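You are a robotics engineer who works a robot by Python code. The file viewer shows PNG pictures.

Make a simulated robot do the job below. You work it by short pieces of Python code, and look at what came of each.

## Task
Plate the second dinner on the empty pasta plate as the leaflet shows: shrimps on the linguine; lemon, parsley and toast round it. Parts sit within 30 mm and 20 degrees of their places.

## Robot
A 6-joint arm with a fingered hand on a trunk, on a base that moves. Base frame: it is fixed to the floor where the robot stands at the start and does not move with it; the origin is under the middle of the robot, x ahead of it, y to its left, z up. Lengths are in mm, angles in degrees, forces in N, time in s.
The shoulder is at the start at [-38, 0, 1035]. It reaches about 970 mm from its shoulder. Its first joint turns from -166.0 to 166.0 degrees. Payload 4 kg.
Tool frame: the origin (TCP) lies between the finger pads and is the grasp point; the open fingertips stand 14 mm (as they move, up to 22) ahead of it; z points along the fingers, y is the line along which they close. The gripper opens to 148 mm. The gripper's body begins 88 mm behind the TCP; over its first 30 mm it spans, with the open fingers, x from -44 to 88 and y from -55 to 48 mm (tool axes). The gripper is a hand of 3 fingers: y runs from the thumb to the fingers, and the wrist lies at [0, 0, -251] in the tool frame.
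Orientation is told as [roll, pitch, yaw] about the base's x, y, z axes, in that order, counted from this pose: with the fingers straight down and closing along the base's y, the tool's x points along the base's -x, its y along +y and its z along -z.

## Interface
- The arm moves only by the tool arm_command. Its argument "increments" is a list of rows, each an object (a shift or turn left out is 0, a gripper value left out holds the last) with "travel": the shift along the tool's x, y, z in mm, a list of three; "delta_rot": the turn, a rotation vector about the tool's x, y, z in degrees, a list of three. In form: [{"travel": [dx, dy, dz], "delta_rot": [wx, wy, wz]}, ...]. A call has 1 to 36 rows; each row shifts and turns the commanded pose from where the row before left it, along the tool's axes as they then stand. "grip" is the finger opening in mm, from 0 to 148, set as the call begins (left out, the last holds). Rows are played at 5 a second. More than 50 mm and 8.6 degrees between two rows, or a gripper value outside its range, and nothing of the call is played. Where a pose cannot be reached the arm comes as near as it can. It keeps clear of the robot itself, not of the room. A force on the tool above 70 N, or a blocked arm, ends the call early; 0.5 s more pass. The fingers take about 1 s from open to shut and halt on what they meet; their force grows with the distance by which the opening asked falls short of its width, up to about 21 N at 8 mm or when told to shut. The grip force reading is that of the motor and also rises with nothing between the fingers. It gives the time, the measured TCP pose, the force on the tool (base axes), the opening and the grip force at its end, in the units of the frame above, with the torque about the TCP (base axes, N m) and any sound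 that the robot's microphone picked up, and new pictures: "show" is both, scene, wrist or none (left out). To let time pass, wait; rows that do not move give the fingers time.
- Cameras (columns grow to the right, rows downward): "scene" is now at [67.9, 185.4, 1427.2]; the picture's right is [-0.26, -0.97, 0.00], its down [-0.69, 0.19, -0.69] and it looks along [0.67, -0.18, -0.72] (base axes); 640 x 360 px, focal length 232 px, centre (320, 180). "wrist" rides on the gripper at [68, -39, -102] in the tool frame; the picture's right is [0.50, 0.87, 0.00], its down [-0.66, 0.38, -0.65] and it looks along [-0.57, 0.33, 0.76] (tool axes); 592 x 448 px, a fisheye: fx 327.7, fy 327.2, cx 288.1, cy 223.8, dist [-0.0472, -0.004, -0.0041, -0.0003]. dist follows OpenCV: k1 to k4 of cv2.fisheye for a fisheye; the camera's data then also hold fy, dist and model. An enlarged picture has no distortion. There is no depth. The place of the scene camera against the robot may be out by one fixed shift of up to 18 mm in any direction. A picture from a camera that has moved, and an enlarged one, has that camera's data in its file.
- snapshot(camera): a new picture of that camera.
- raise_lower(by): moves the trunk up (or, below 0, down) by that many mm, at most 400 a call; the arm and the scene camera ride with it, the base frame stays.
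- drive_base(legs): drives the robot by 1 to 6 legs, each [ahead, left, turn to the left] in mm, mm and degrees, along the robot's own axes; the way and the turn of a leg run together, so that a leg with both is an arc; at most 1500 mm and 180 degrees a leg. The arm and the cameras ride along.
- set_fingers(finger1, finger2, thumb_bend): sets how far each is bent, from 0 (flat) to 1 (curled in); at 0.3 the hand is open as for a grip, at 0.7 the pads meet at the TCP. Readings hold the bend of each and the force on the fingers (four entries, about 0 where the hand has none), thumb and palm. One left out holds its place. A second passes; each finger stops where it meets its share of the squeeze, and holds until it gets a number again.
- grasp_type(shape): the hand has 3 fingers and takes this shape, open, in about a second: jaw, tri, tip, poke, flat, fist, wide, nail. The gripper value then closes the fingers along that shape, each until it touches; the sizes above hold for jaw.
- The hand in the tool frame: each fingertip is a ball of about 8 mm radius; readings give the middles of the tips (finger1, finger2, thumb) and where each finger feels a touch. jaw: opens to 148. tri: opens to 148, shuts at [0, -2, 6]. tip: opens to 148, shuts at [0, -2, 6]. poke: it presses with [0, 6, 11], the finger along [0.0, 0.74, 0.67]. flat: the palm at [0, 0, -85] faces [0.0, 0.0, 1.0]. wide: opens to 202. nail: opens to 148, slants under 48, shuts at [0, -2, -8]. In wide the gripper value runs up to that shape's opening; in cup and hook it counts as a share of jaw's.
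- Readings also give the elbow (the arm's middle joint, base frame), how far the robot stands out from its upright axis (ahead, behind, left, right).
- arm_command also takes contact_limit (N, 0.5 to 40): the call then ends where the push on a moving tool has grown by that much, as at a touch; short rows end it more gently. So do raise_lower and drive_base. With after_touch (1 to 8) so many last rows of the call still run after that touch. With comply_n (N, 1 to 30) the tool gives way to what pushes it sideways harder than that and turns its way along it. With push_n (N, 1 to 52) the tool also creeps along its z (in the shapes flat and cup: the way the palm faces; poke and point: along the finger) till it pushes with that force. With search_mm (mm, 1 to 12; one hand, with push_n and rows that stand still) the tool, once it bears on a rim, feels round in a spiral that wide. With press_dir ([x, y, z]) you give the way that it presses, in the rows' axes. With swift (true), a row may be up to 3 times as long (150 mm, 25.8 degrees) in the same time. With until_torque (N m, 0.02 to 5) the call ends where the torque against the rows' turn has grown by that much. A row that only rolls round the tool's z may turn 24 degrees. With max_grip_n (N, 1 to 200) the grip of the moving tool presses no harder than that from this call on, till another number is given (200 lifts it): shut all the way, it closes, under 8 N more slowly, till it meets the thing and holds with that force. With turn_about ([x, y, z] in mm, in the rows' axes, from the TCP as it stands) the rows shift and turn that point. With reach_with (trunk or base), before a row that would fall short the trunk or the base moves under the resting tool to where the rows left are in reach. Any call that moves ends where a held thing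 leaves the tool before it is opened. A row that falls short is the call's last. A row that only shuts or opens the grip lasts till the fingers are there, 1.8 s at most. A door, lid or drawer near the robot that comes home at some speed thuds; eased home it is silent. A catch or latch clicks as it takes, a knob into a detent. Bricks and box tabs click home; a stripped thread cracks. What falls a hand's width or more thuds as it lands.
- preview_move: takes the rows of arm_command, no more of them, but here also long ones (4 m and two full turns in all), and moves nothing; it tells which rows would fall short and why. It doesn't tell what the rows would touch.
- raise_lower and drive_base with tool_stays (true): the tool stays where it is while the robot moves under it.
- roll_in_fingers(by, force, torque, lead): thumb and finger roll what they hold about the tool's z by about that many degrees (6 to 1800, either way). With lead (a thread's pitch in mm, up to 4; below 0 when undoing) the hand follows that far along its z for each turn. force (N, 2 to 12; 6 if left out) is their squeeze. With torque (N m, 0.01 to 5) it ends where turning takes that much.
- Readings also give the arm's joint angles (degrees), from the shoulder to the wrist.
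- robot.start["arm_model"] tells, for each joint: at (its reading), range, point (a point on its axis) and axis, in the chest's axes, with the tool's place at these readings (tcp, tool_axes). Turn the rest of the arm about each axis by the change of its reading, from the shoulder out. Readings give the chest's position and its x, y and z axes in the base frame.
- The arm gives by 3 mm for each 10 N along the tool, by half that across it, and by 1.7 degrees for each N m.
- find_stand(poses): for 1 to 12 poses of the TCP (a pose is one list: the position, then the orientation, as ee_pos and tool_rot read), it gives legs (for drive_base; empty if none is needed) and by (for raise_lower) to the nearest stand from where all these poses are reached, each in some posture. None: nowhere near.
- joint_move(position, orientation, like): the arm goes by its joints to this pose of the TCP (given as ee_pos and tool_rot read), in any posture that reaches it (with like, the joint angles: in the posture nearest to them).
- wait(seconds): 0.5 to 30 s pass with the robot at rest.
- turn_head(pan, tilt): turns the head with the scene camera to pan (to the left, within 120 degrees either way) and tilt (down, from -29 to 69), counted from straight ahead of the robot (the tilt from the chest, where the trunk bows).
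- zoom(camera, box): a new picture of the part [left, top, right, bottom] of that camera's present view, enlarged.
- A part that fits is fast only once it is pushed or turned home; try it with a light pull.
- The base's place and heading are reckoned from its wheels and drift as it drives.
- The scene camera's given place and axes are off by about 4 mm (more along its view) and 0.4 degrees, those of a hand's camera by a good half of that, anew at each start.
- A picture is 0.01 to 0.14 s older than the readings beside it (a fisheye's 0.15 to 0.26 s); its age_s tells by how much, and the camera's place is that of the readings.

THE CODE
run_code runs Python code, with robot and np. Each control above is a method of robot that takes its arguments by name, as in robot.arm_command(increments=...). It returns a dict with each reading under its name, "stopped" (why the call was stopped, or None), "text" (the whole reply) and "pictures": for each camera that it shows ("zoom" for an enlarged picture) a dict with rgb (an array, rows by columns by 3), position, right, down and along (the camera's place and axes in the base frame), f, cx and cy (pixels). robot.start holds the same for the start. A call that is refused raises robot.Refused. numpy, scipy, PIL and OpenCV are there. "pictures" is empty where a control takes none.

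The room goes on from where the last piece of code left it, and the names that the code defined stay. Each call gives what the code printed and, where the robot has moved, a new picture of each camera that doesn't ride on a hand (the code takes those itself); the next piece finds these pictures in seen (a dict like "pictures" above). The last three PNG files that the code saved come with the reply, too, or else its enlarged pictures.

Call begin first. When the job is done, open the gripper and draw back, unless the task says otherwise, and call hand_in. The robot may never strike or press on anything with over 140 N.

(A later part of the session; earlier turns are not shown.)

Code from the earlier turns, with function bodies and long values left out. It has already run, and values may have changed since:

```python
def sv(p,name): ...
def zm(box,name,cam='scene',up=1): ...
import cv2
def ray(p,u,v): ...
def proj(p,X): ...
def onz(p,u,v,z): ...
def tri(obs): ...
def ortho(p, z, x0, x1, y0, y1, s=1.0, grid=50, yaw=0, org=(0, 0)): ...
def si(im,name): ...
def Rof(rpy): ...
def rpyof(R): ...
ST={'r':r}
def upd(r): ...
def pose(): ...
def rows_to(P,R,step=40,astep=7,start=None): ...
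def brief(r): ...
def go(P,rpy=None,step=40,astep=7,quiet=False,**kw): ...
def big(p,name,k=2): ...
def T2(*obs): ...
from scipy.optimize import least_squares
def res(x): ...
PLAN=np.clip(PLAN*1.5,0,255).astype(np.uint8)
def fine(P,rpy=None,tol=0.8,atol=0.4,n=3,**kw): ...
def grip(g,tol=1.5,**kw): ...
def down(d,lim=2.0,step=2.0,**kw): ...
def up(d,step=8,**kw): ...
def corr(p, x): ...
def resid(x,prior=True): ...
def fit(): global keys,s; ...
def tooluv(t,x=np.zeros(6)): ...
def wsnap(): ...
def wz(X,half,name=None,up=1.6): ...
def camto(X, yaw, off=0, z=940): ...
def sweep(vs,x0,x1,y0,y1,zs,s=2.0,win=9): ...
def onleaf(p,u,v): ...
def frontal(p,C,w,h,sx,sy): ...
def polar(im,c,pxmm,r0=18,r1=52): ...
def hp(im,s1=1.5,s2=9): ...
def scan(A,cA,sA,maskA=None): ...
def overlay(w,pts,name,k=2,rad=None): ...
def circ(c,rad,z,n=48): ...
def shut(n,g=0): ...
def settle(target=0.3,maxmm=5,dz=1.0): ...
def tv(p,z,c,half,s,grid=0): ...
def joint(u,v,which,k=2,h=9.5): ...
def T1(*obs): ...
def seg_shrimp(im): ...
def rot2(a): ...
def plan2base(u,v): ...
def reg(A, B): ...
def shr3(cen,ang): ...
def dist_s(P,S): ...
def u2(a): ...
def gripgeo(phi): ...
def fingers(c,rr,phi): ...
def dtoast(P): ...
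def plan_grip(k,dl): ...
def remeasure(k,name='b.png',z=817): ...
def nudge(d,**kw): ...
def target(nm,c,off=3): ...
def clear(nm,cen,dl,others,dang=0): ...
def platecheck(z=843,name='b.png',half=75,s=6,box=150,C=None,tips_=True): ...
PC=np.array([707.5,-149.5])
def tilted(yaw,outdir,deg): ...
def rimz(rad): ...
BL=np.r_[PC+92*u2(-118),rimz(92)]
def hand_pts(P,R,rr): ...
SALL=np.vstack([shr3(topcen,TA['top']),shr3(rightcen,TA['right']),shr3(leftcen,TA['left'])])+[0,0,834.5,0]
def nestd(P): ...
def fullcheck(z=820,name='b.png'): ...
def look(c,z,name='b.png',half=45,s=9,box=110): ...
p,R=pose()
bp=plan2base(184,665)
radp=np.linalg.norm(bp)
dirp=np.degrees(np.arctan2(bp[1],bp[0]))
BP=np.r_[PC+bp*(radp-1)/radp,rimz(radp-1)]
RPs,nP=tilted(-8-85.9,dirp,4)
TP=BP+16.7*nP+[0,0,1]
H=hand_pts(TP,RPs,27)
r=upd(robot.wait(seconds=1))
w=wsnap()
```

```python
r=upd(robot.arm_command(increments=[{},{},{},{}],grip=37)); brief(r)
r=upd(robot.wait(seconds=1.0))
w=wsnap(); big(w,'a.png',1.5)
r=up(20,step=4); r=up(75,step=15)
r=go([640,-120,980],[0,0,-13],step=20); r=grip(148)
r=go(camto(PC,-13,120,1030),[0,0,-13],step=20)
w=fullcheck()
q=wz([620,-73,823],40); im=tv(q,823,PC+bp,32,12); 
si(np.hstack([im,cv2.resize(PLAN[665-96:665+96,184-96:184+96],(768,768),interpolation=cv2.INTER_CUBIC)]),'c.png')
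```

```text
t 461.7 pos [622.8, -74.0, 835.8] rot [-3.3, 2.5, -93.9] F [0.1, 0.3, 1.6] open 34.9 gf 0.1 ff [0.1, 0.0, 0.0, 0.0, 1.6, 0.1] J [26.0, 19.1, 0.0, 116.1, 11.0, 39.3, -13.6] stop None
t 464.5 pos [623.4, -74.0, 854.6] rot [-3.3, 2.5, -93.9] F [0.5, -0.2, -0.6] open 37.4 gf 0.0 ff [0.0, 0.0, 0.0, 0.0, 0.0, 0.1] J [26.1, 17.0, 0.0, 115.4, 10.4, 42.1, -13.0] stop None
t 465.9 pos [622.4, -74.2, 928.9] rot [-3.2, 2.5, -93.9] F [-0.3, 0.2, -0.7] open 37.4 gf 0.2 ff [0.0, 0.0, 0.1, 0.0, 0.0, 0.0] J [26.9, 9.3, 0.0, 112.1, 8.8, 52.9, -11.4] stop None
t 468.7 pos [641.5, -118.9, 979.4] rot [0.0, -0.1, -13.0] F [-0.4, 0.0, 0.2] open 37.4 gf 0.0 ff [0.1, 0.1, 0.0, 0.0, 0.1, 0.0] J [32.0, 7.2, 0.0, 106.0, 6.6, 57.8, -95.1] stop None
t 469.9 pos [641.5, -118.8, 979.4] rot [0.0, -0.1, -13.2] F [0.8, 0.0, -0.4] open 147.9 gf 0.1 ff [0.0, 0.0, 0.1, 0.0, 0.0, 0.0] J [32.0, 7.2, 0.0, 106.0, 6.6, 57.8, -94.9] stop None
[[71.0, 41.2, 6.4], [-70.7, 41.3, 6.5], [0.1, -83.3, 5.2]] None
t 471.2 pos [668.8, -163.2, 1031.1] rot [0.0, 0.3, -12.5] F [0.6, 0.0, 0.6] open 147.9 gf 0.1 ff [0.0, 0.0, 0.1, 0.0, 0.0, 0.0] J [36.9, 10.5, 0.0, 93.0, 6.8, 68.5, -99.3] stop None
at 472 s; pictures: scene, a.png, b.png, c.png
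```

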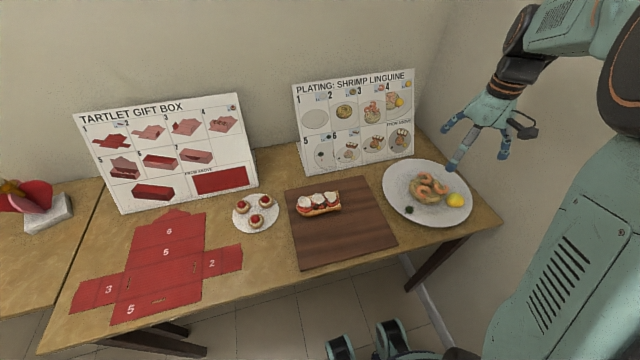

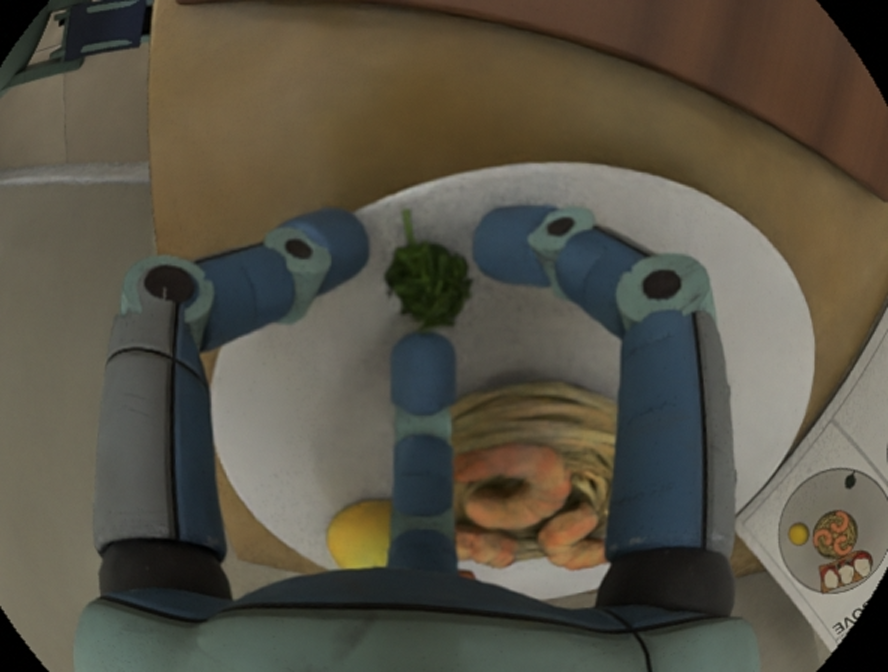

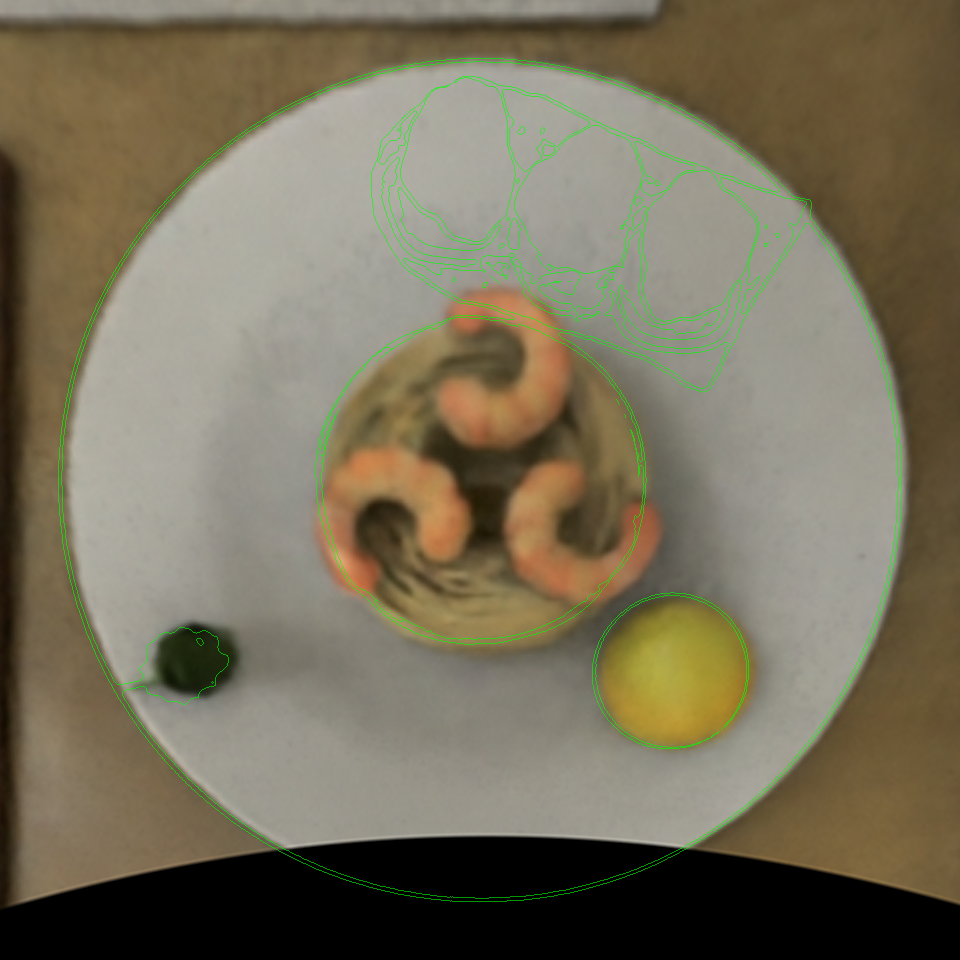

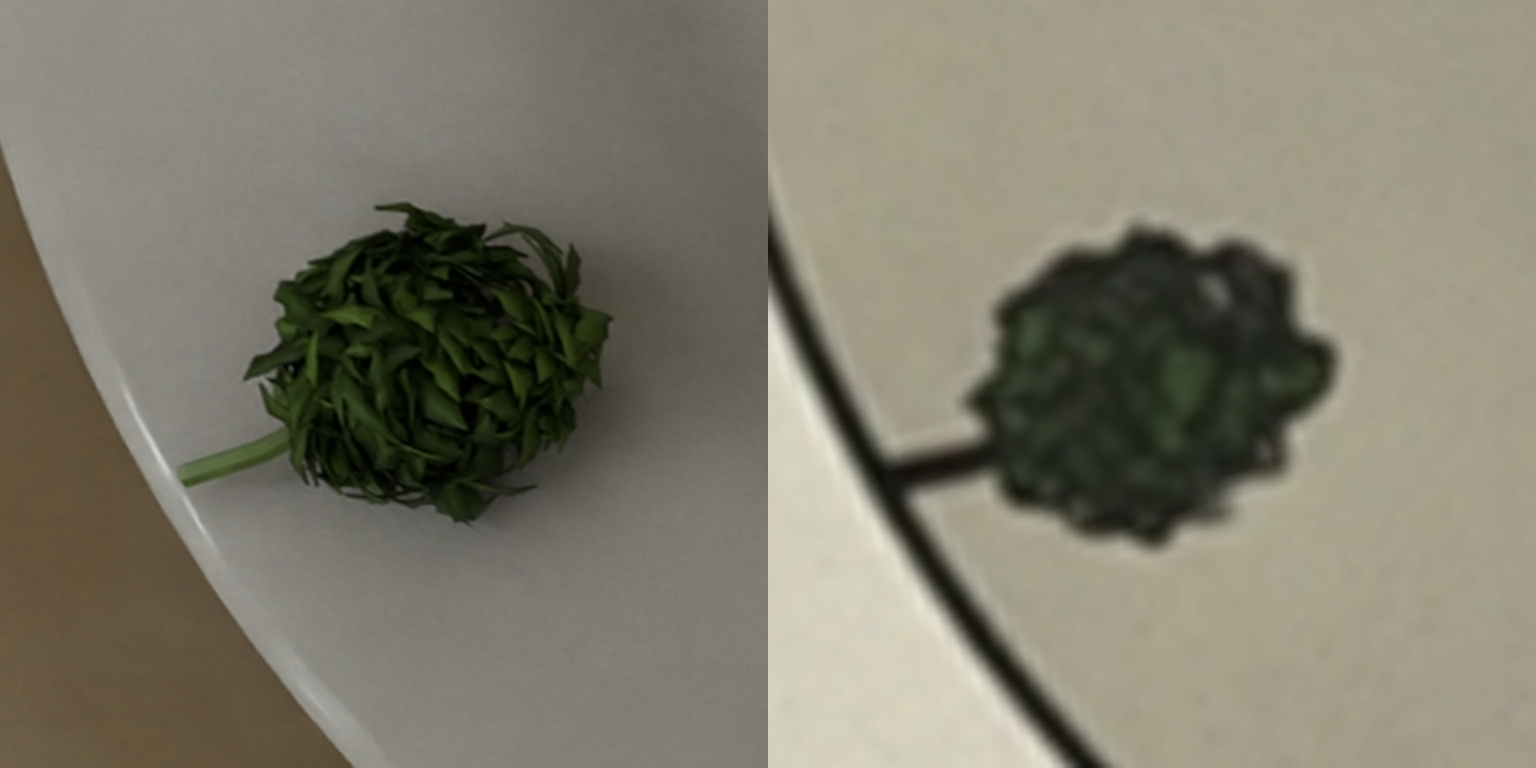

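```python
TC=np.array([638,192.])
r=go([660,60,1000],[0,0,-13],step=35)
TVs=[]
for yaw,off,z in [(-13,30,985),(-13,130,900),(-190,90,930)]:
    P=camto(TC,yaw,off,z); print(P)
    if yaw==-190: r=go([620,190,950],[0,0,-100],step=30)
    r=go(P,[0,0,yaw],step=30); TVs.append(wz([TC[0],TC[1],825],105 if z>950 else 135))
si(np.hstack([q['rgb'] for q in TVs[1:] if q['rgb'].shape[0]==592]) if all(q['rgb'].shape[0]==592 for q in TVs[1:]) else np.hstack([cv2.resize(q['rgb'],(592,592)) for q in TVs[1:]]),'a.png')
si(tv(TVs[0],822,TC,90,5.5,grid=10),'b.png')
r=go([620,190,950],[0,0,-100],step=30); r=go([620,190,950],[0,0,-15],step=30)
```

```text
t 473.5 pos [660.6, 61.9, 998.7] rot [-0.2, 0.0, -13.0] F [0.5, -0.6, -0.2] open 147.9 gf 0.0 ff [0.0, 0.1, 0.0, 0.1, 0.0, 0.1] J [7.1, 7.2, 0.0, 100.6, 1.3, 61.7, -67.6] stop None
[np.float64(685.8152377981518), np.float64(206.61858523613682), 985]
t 474.9 pos [686.7, 204.2, 985.1] rot [-0.2, 0.0, -13.0] F [-0.1, -0.2, -0.3] open 147.9 gf 0.1 ff [0.0, 0.1, 0.1, 0.0, 0.0, 0.0] J [-8.8, 18.0, 0.0, 86.4, -1.9, 65.3, -50.5] stop None
[np.float64(590.1847622018482), np.float64(177.38141476386318), 900]
t 476.4 pos [590.7, 182.1, 901.1] rot [0.3, -0.2, -13.5] F [-0.1, 0.4, -0.3] open 147.9 gf 0.1 ff [0.0, 0.0, 0.1, 0.1, 0.0, 0.0] J [-11.3, 11.0, 0.0, 113.6, -3.0, 44.7, -46.2] stop None
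[np.float64(647.3969262078591), np.float64(195.4202014332567), 930]
t 479.3 pos [620.8, 188.1, 949.5] rot [0.0, -0.3, -99.7] F [-0.1, 0.9, 0.8] open 147.9 gf 0.0 ff [0.1, 0.1, 0.0, 0.0, 0.1, 0.0] J [-10.5, 10.9, 0.0, 104.2, -2.5, 54.7, 38.5] stop None
t 482.3 pos [645.4, 195.4, 930.3] rot [-0.4, -0.1, 169.9] F [-0.4, -0.6, 0.2] open 147.9 gf 0.1 ff [0.1, 0.0, 0.0, 0.0, 0.0, 0.0] J [-9.4, 15.6, 0.0, 100.3, -1.6, 53.6, 127.5] stop None
t 485.2 pos [621.5, 188.8, 949.8] rot [0.0, 0.0, -99.8] F [-0.3, 0.4, -0.4] open 147.9 gf 0.1 ff [0.0, 0.0, 0.0, 0.1, 0.0, 0.0] J [-10.5, 11.0, 0.0, 104.0, -2.1, 54.6, 38.4] stop None
t 488.1 pos [620.4, 189.9, 950.2] rot [0.0, 0.1, -15.4] F [0.2, 0.8, 0.7] open 147.9 gf 0.0 ff [0.1, 0.0, 0.0, 0.0, 0.1, 0.0] J [-10.7, 11.0, 0.0, 104.0, -2.2, 54.8, -45.8] stop None
at 488 s; pictures: scene, a.png, b.png
```

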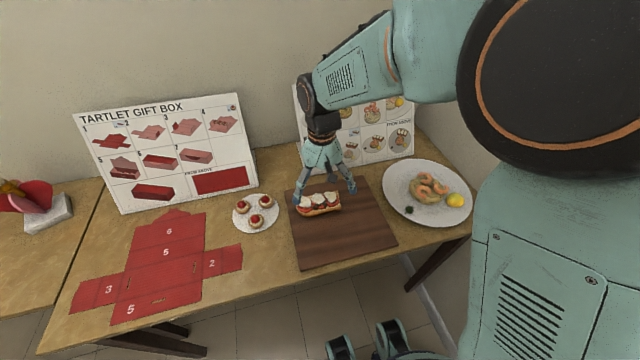

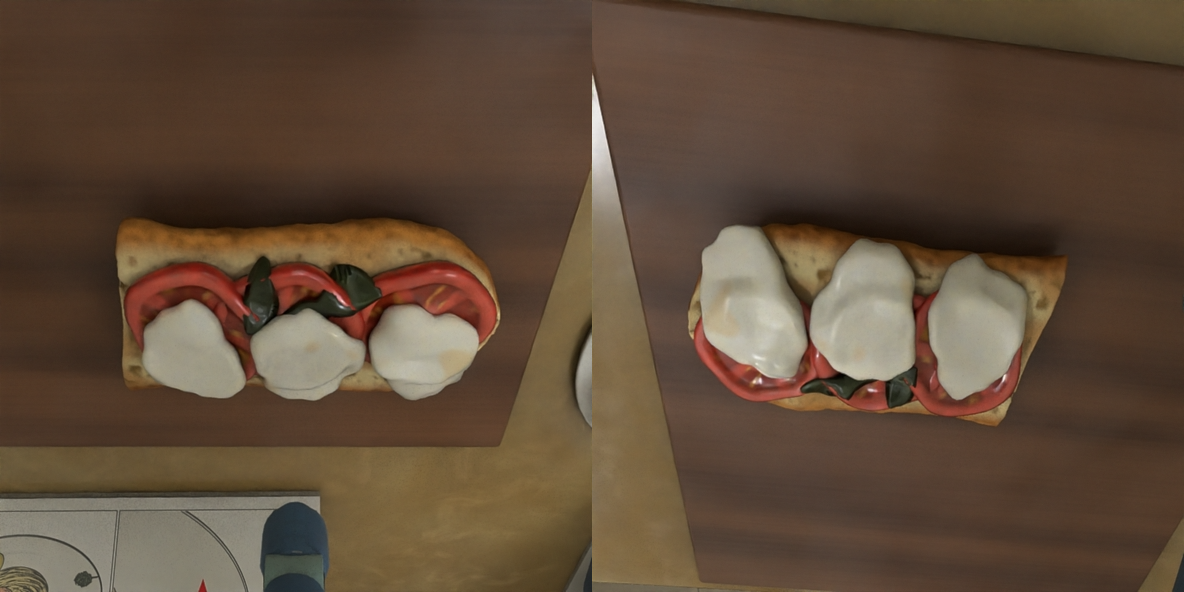

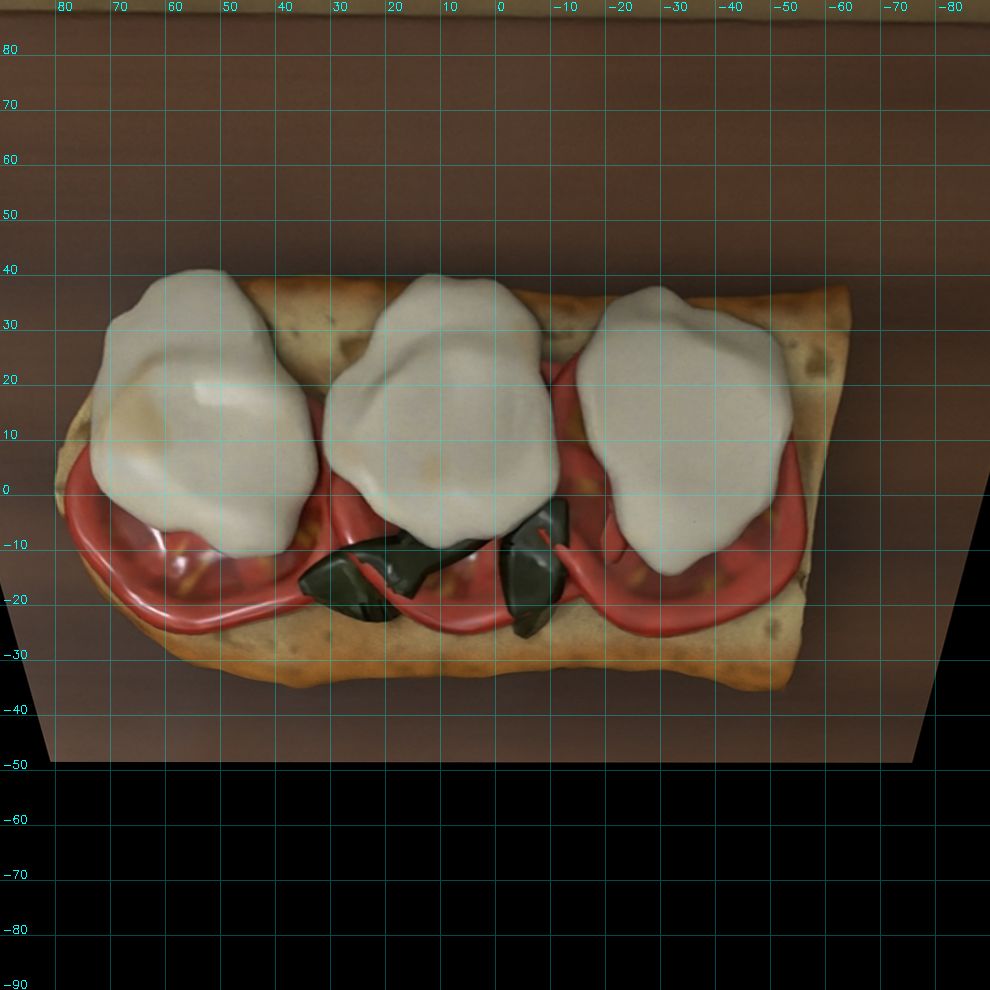

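```python
A_=np.array([[38,-64.5],[-34.5,-52.5],[4,80],[41,53],[38,-29.5],[40,11],[-35,36]])@rot2(17).T+TC
B_=PC+plan2base([810,707,371,466,706,600,462],[201,391,185,76,170,125,302])
G0=TC+rot2(17)@np.array([-12,9.])
o=least_squares(lambda x:(((A_-G0)@rot2(x[0]).T+x[1:])-B_).ravel(),[-20,790,-160]); print(o.x,o.fun.reshape(-1,2).round(1).tolist())
TROT=o.x[0]; G1=o.x[1:]; print(G0,G1,np.linalg.norm(G1-PC),np.degrees(np.arctan2(*(G1-PC)[::-1])))
r=upd(robot.grasp_type(shape='tri')); r=grip(134)
r=fine([G0[0],G0[1],880],[0,0,-13],step=12)
w=wsnap(); big(w,'a.png',1.5); q=look(G0,821,half=100,s=4.5,box=200)
```

```text
[ -17.   780.  -153.4] [[1.4, 0.6], [-0.5, -1.7], [5.1, 3.6], [-1.9, -3.7], [1.7, -0.6], [-0.3, 1.8], [-5.5, 0.0]]
[623.9 197.1] [ 780.  -153.4] 72.62027000592776 -3.072995338380207
t 490.5 pos [620.4, 189.9, 950.2] rot [0.1, 0.2, -15.0] F [-0.3, -0.3, -0.2] open 133.0 gf 0.0 ff [0.0, 0.0, 0.0, 0.1, 0.0, 0.1] J [-10.7, 11.0, 0.0, 104.0, -2.2, 54.8, -46.1] stop None
[[65.1, 37.0, 5.2], [-64.5, 37.3, 6.3], [0.7, -74.5, 5.4]] None
t 493.8 pos [623.5, 196.5, 878.6] rot [0.0, 0.0, -12.8] F [-0.9, -0.1, 0.1] open 133.0 gf 0.1 ff [0.0, 0.0, 0.0, 0.0, 0.1, 0.0] J [-10.9, 17.8, 0.0, 107.0, -2.8, 44.9, -47.4] stop None
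at 494 s; pictures: scene, a.png, b.png
```

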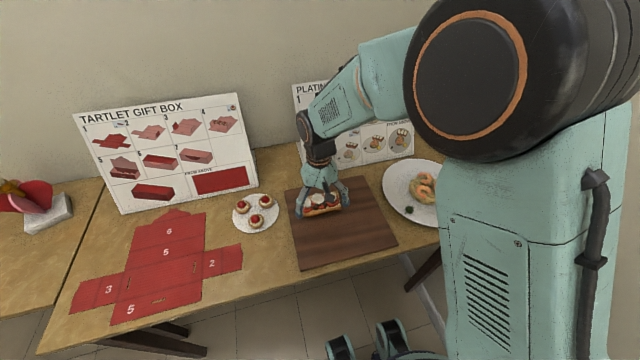

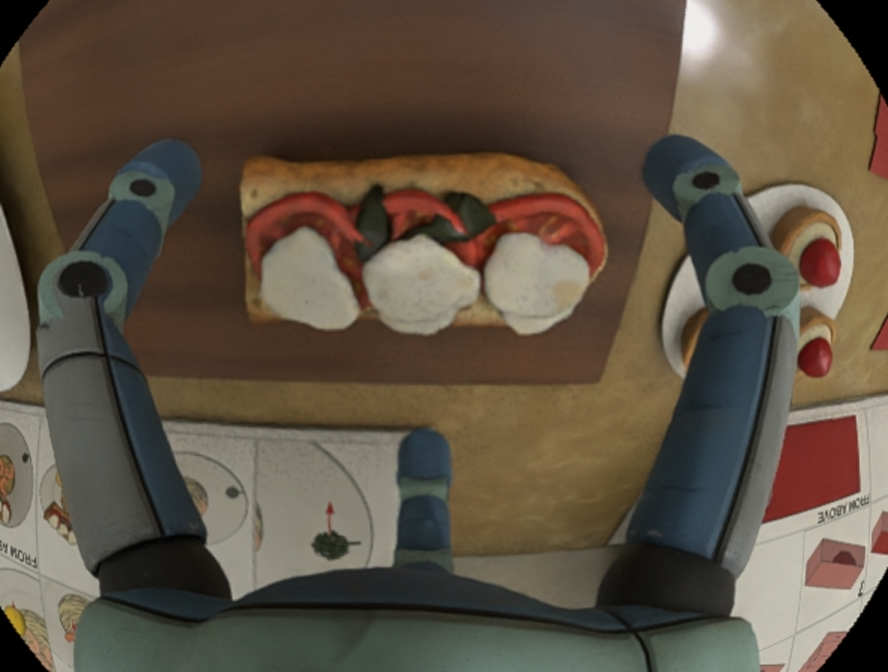

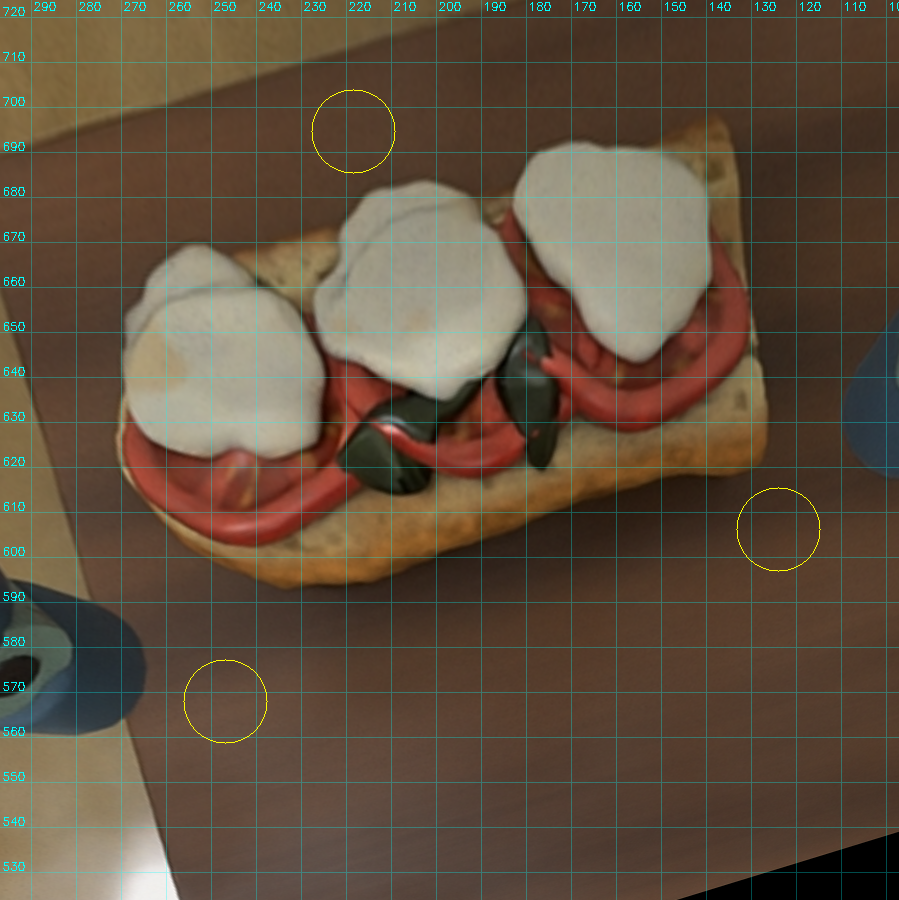

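```python
TROT=-19.5
r=go([G0[0]-1,G0[1]+1.5,845],[0,0,-13],step=4,contact_limit=2.2)
if not r['stopped']:
    r=down(22,lim=2.2,step=1.5); print(r['fingertips'],r.get('touch'))
r=nudge([0,0,1.5])
w=wsnap(); big(w,'b.png',1.5)
if ST['r']['ee_pos'][2]<831:
    r=shut(6)
    w=wsnap(); big(w,'a.png',1.5); brief(ST['r']); print(ST['r'].get('touch'))
```

```text
t 496.6 pos [623.1, 199.5, 845.9] rot [0.0, -0.1, -13.3] F [0.0, -0.4, -0.1] open 133.0 gf 0.1 ff [0.1, 0.1, 0.0, 0.0, 0.0, 0.1] J [-11.0, 21.0, 0.0, 107.9, -3.1, 40.7, -46.4] stop None
t 500.1 pos [623.8, 198.2, 825.2] rot [0.0, -0.1, -13.3] F [0.7, -0.3, 0.9] open 133.0 gf 0.0 ff [0.3, 0.1, 0.0, 0.0, 0.1, 0.0] J [-10.8, 23.2, 0.0, 108.4, -3.2, 38.0, -46.5] stop stopped in row 15: the force on the tool changed by as much as was asked; the commanded pose now lies on the row's line, as far along as the tool got
[[64.3, 38.0, 6.6], [-64.5, 37.3, 6.3], [0.7, -74.5, 5.4]] None
t 500.8 pos [623.0, 197.6, 827.8] rot [0.0, -0.1, -13.3] F [-0.5, 1.1, -0.9] open 133.0 gf 0.1 ff [0.0, 0.0, 0.0, 0.0, 0.0, 0.0] J [-10.8, 23.1, 0.0, 108.4, -3.2, 38.1, -46.5] stop None
   503.8 91.2 6.2 [2.9, 4.8, 0.1, 0.1, 2.1, 0.0] [0.2, 0.5, -0.2] None
[[42.7, 23.0, 5.4], [-45.4, 26.4, 6.1], [0.3, -56.4, 6.1]] [[38.8, 24.4, 2.9], [-41.3, 23.6, 2.4], [-4.7, -55.2, 1.5]]
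t 504.3 pos [623.1, 197.7, 827.7] rot [0.0, -0.1, -13.3] F [0.2, -0.2, 0.0] open 89.0 gf 6.1 ff [4.8, 6.3, 0.1, 0.1, 2.5, 0.0] J [-10.8, 23.1, 0.0, 108.4, -3.2, 38.1, -46.5] stop None
[[39.2, 23.8, 4.3], [-41.9, 23.8, 2.4], [-4.9, -53.4, 0.8]]
at 504 s; pictures: scene, b.png, a.png
```

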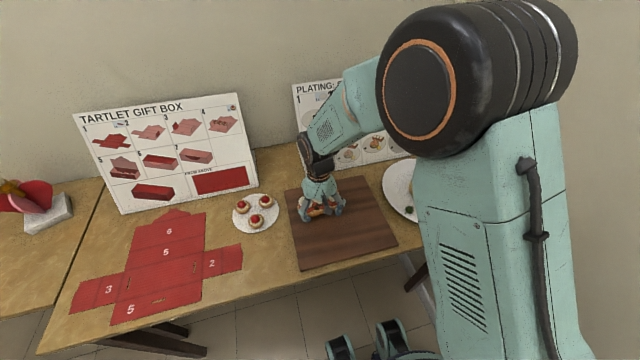

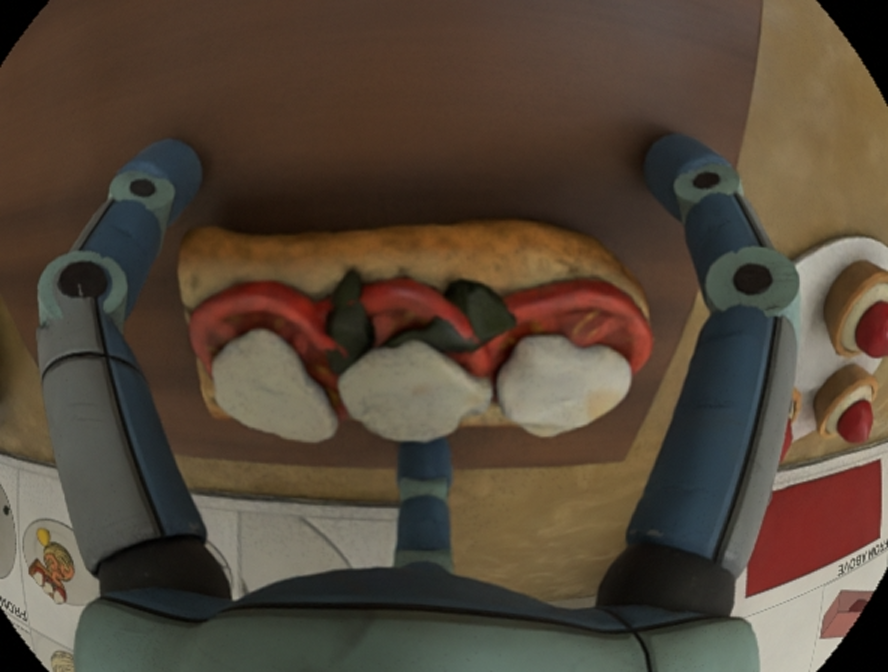

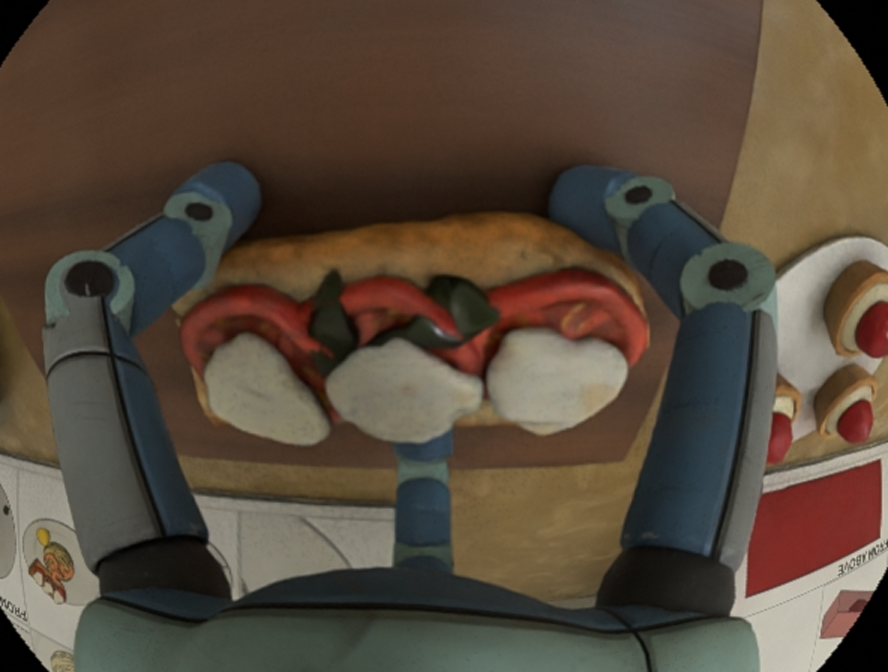

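```python
r=up(8,step=2)
for i in range(2):
    r=upd(robot.wait(seconds=2)); print(r['mean force'],r['finger forces'],r['opening'],r.get('touch'))
w=wsnap(); big(w,'a.png',1.5); p,R=pose()
q=wz(p+[12,3,0],210); si(tv(q,p[2]-3,p[:2],90,5.5,grid=10),'b.png')
```

```text
t 505.6 pos [623.4, 198.4, 835.7] rot [0.0, -0.1, -13.3] F [-0.1, -0.1, -0.8] open 89.0 gf 6.2 ff [4.9, 6.0, 0.1, 0.1, 2.2, 0.0] J [-11.0, 22.2, 0.0, 108.2, -3.1, 39.2, -46.4] stop None
[-0.03, 0.13, -1.1] [4.7, 5.4, 0.1, 0.1, 1.5, 0.1] 88.9 [[37.5, 25.4, 2.3], [-41.6, 25.0, -0.3], [-6.0, -52.9, 0.6]]
[0.0, -0.06, -1.08] [4.5, 5.3, 0.0, 0.0, 1.5, 0.1] 88.9 [[38.2, 24.6, 3.2], [-41.8, 24.7, 0.3], [-5.6, -53.1, 0.7]]
at 510 s; pictures: scene, a.png, b.png
```

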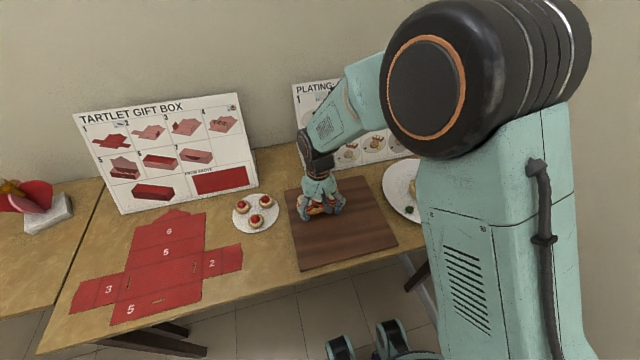

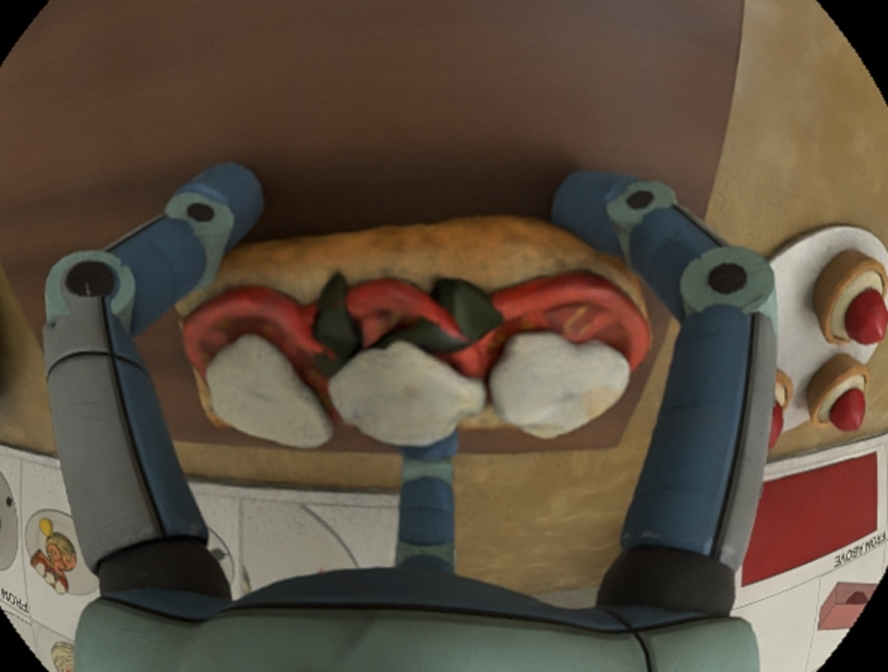

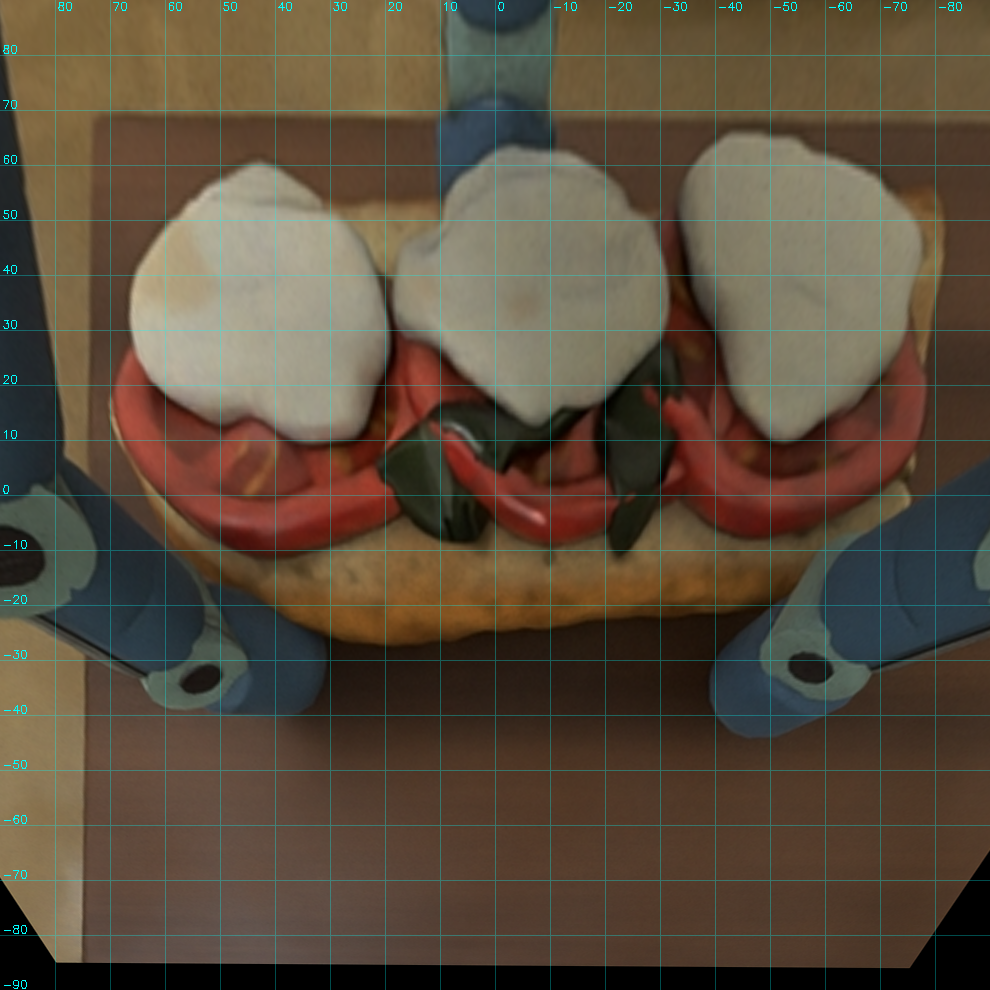

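```python
def hand_pts(P,R,rrs):
    out=[]; t_=[14,35.5,58,82]
    for a,rr in zip((30,150,270),np.broadcast_to(rrs,3)):
        d=u2(a); L=[(rr,6),(np.interp(rr,t_,[29,48.5,66,80]),-11),(np.interp(rr,t_,[47,61.5,70,68.6]),-43),(40,-100)]
        for (r0,z0),(r1,z1) in zip(L[:-1],L[1:]):
            for t in np.linspace(0,1,8): out.append(P+R@np.r_[(r0+(r1-r0)*t)*d,z0+(z1-z0)*t])
    return np.array(out)
DT=17+TROT
RT,nT=tilted(-13.3+TROT-3.5,DT,8.5)
TT=np.r_[PC+81.5*u2(DT)+2*u2(DT+90),831.5]; print(TT,rpyof(RT))
LEMP=np.array([[BL[0],BL[1],816,26],[BL[0]+1,BL[1]+2,826,21.]])
for rr in ([47,52,56],66):
    H=hand_pts(TT,RT,rr); print((dist_s(H,SALL)[0]-10.5).reshape(3,-1).min(1),(nestd(H)-10).reshape(3,-1).min(1),(dist_s(H,LEMP)[0]-10).min())
r=up(30,step=5); r=upd(robot.wait(seconds=1)); print(r['mean force'],r['finger forces'],r['opening'],r.get('touch'))
print(robot.preview_move(increments=rows_to(TT+[0,0,60],RT,step=60)+rows_to(TT,RT,start=(TT+[0,0,60],RT)))['text'])
r=go([680,100,875],[0,0,-20],step=8)
r=upd(robot.wait(seconds=0.5)); print(r['finger forces'],r['opening'],r.get('touch'))
w=wsnap(); big(w,'a.png',1.5)
```

```text
[ 789.  -151.1  831.5] [  4.8  -7.1 -36.6]
[18.6 72.  26.6] [12.8 71.1  4.2] 56.155533883584425
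[28.7 85.7 29.1] [18. 85.  6.] 51.24747367807332
t 511.8 pos [624.0, 198.4, 864.8] rot [0.0, -0.1, -13.3] F [-0.9, 0.3, -1.7] open 88.4 gf 5.7 ff [4.7, 5.5, 0.1, 0.1, 1.7, 0.0] J [-11.0, 19.1, 0.0, 107.4, -2.9, 43.1, -46.7] stop None
[0.0, 0.2, -1.06] [4.7, 5.6, 0.1, 0.0, 1.7, 0.1] 88.4 [[37.8, 24.9, 2.9], [-40.5, 25.0, -0.2], [-6.0, -52.7, 1.1]]
every row is in reach
fingertips at the last pose, as now bent (base frame): [[771.0, -108.0, 824.0], [841.0, -155.0, 834.0], [757.0, -196.0, 822.0]]
t 516.2 pos [679.7, 99.3, 875.9] rot [-0.2, 0.3, -19.7] F [0.4, -1.6, -0.6] open 88.4 gf 6.1 ff [4.6, 5.5, 0.0, 0.0, 1.7, 0.0] J [2.8, 20.1, 0.0, 102.9, 0.8, 46.6, -56.6] stop None
[4.6, 5.6, 0.0, 0.0, 1.8, 0.0] 88.4 [[38.0, 24.6, 3.4], [-42.0, 26.2, 0.1], [-4.9, -52.7, 0.8]]
at 517 s; pictures: scene, a.png
```

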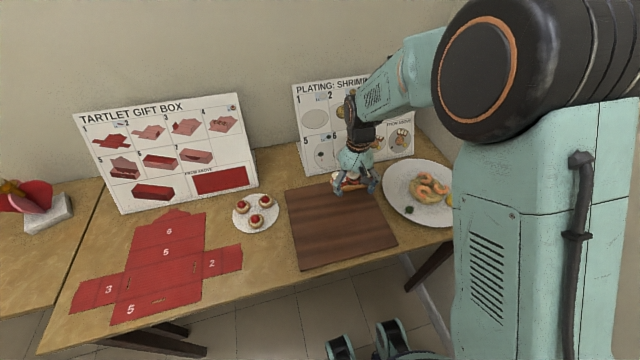

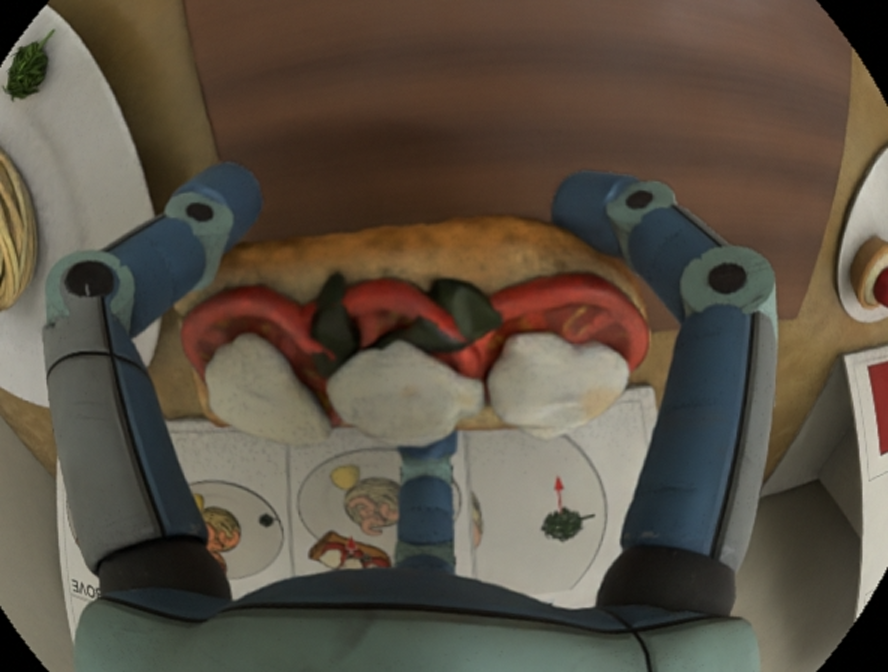

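```python
r=go([745,-20,890],[0,0,-28],step=8)
r=go(TT+[0,0,58],RT,step=8,astep=3)
r=fine(TT+[0,0,48],RT,step=5)
w=wsnap(); print(ST['r']['finger forces'],ST['r']['opening'])
overlay(w,[circ(PC,140,821,90)],'a.png')
```

```text
t 521.2 pos [744.5, -19.2, 891.5] rot [0.1, 0.0, -28.1] F [0.3, -0.4, -0.6] open 88.4 gf 5.5 ff [4.4, 5.6, 0.0, 0.0, 1.8, 0.0] J [17.4, 25.4, 0.0, 91.3, 4.1, 53.2, -64.4] stop None
t 525.2 pos [790.6, -152.8, 888.9] rot [4.8, -6.9, -36.7] F [-0.5, 0.7, -1.1] open 88.0 gf 6.3 ff [4.4, 5.4, 0.1, 0.0, 1.8, 0.0] J [31.2, 29.9, 0.0, 85.6, 9.7, 47.5, -72.9] stop None
t 527.3 pos [787.1, -152.0, 880.9] rot [5.1, -7.2, -36.7] F [0.5, 0.1, -0.8] open 88.4 gf 6.4 ff [4.7, 5.3, 0.0, 0.0, 1.9, 0.0] J [31.1, 29.9, 0.0, 87.2, 10.2, 45.4, -73.4] stop None
[4.7, 5.4, 0.1, 0.0, 1.9, 0.0] 88.4
at 528 s; pictures: scene, a.png
```

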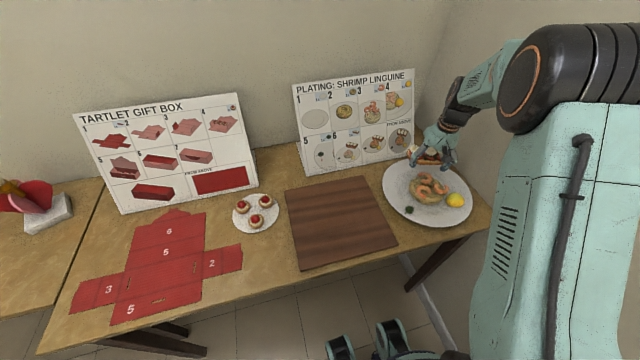

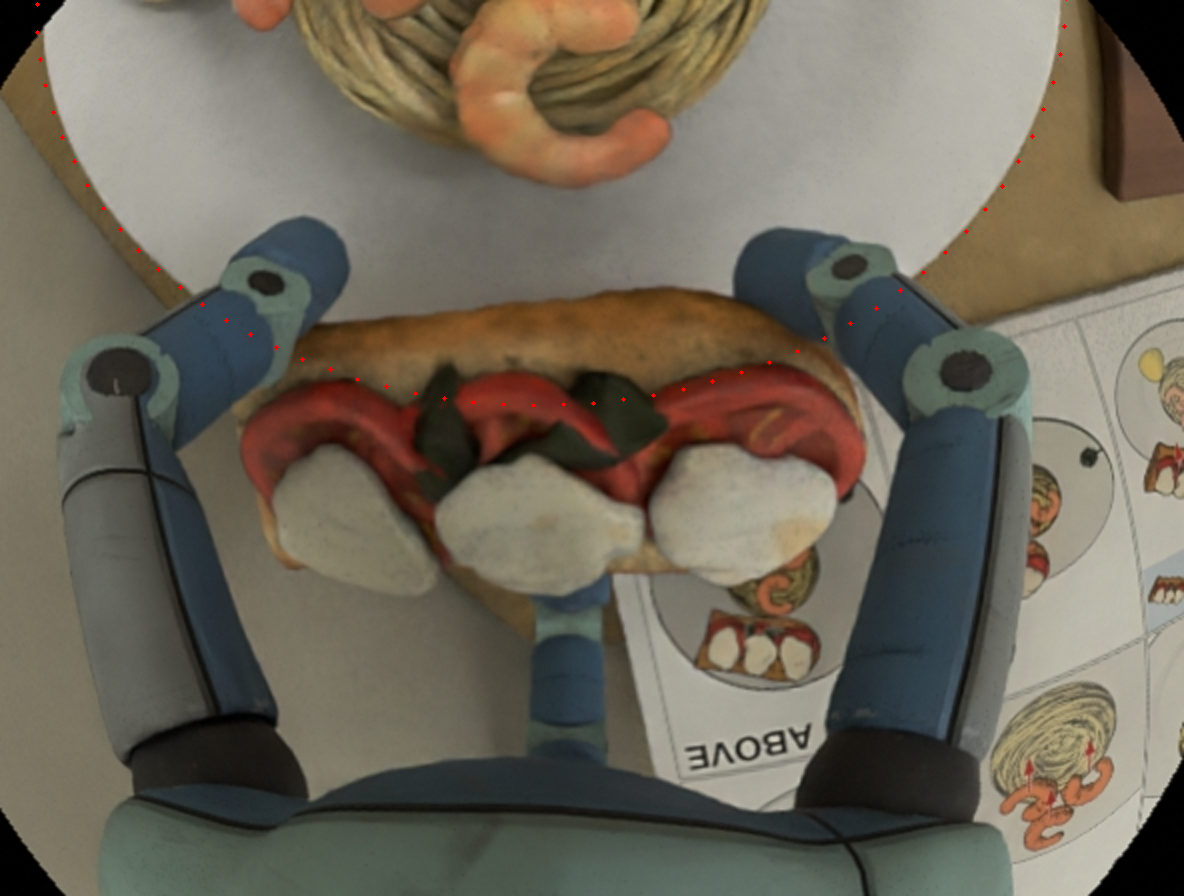

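```python
p,R=pose()
sh_=onz(w,570/2,186/2,840); o_,d_=ray(w,570/2,298/2); n_=R[:,2]
for tz in (0,4,8):
    X=o_+d_*((p+tz*n_-o_)@n_)/(d_@n_); print(tz,(X[:2]-PC)@u2(DT),(X[:2]-p[:2])@u2(DT))
print('shrimp edge',(sh_[:2]-PC)@u2(DT))
r=go(TT+[0.5,0,24],RT,step=4,contact_limit=2.2)
w=wsnap(); big(w,'a.png')
```

```text
0 55.76271172145766 -24.070384829187887
4 58.465078372526364 -21.36801817811918
8 61.167445023594965 -18.66565152705058
shrimp edge 52.20950598025417
t 529.7 pos [790.6, -149.6, 855.3] rot [5.1, -7.2, -36.7] F [-0.3, 0.0, -0.6] open 88.4 gf 6.2 ff [4.3, 5.4, 0.0, 0.0, 2.0, 0.0] J [30.6, 32.2, 0.0, 87.7, 10.5, 42.7, -73.5] stop None
at 530 s; pictures: scene, a.png
```

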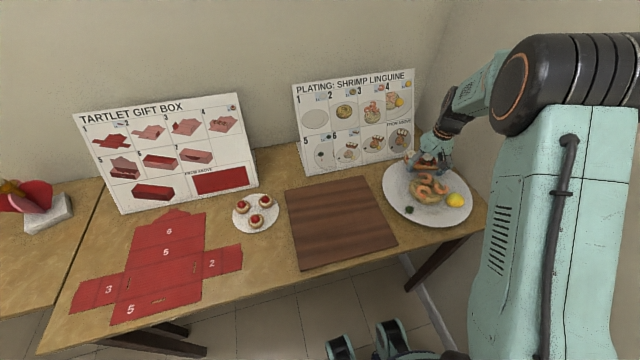

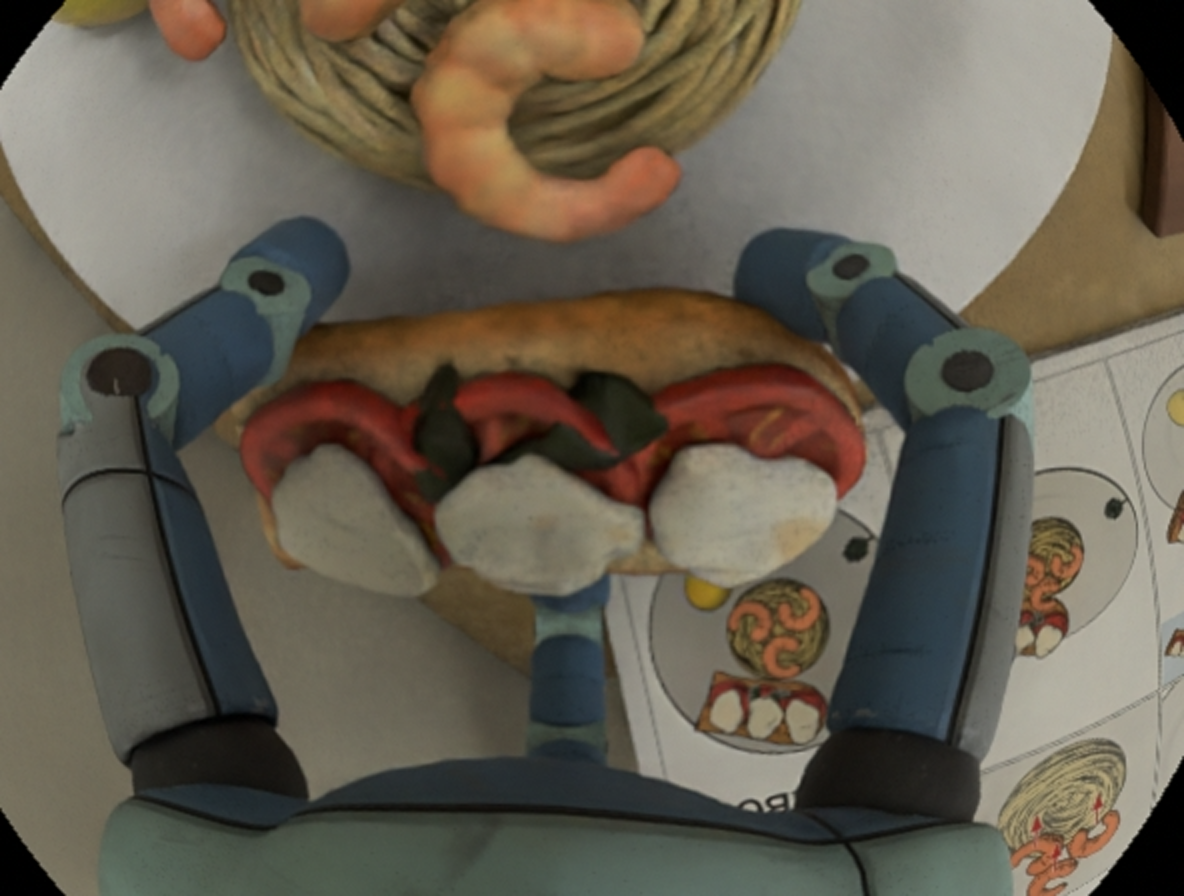

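```python
r=go(TT+[0,0,10],RT,step=2.5,contact_limit=2.2)
if not r['stopped']: r=down(18,lim=2.2,step=1.0)
r=upd(robot.wait(seconds=1)); print(r['ee_pos'],r['mean force'],r['torque'],r['finger forces'],r['opening'],r.get('touch'))
w=wsnap(); big(w,'a.png')
```

```text
t 531.8 pos [788.6, -150.0, 841.5] rot [4.4, -7.0, -36.5] F [0.2, -0.4, -1.9] open 88.3 gf 5.8 ff [4.3, 5.4, 0.1, 0.1, 2.1, 0.0] J [30.5, 33.5, 0.0, 87.9, 9.7, 41.6, -73.1] stop None
t 535.4 pos [789.1, -150.9, 829.1] rot [4.3, -7.3, -36.5] F [1.1, 1.1, 0.4] open 88.1 gf 6.4 ff [4.1, 5.8, 0.0, 0.0, 1.8, 0.1] J [30.3, 34.6, 0.0, 88.0, 9.8, 40.1, -73.1] stop stopped in row 15: the force on the tool changed by as much as was asked; the commanded pose now lies on the row's line, as far along as the tool got
[789.0, -151.0, 829.1] [-0.18, 0.33, 0.38] [-0.05, -0.04, -0.01] [4.0, 5.8, 0.0, 0.0, 1.7, 0.0] 88.1 [[37.2, 24.8, 3.5], [-41.9, 24.8, 1.4], [-5.4, -52.8, -0.4]]
at 537 s; pictures: scene, a.png
```

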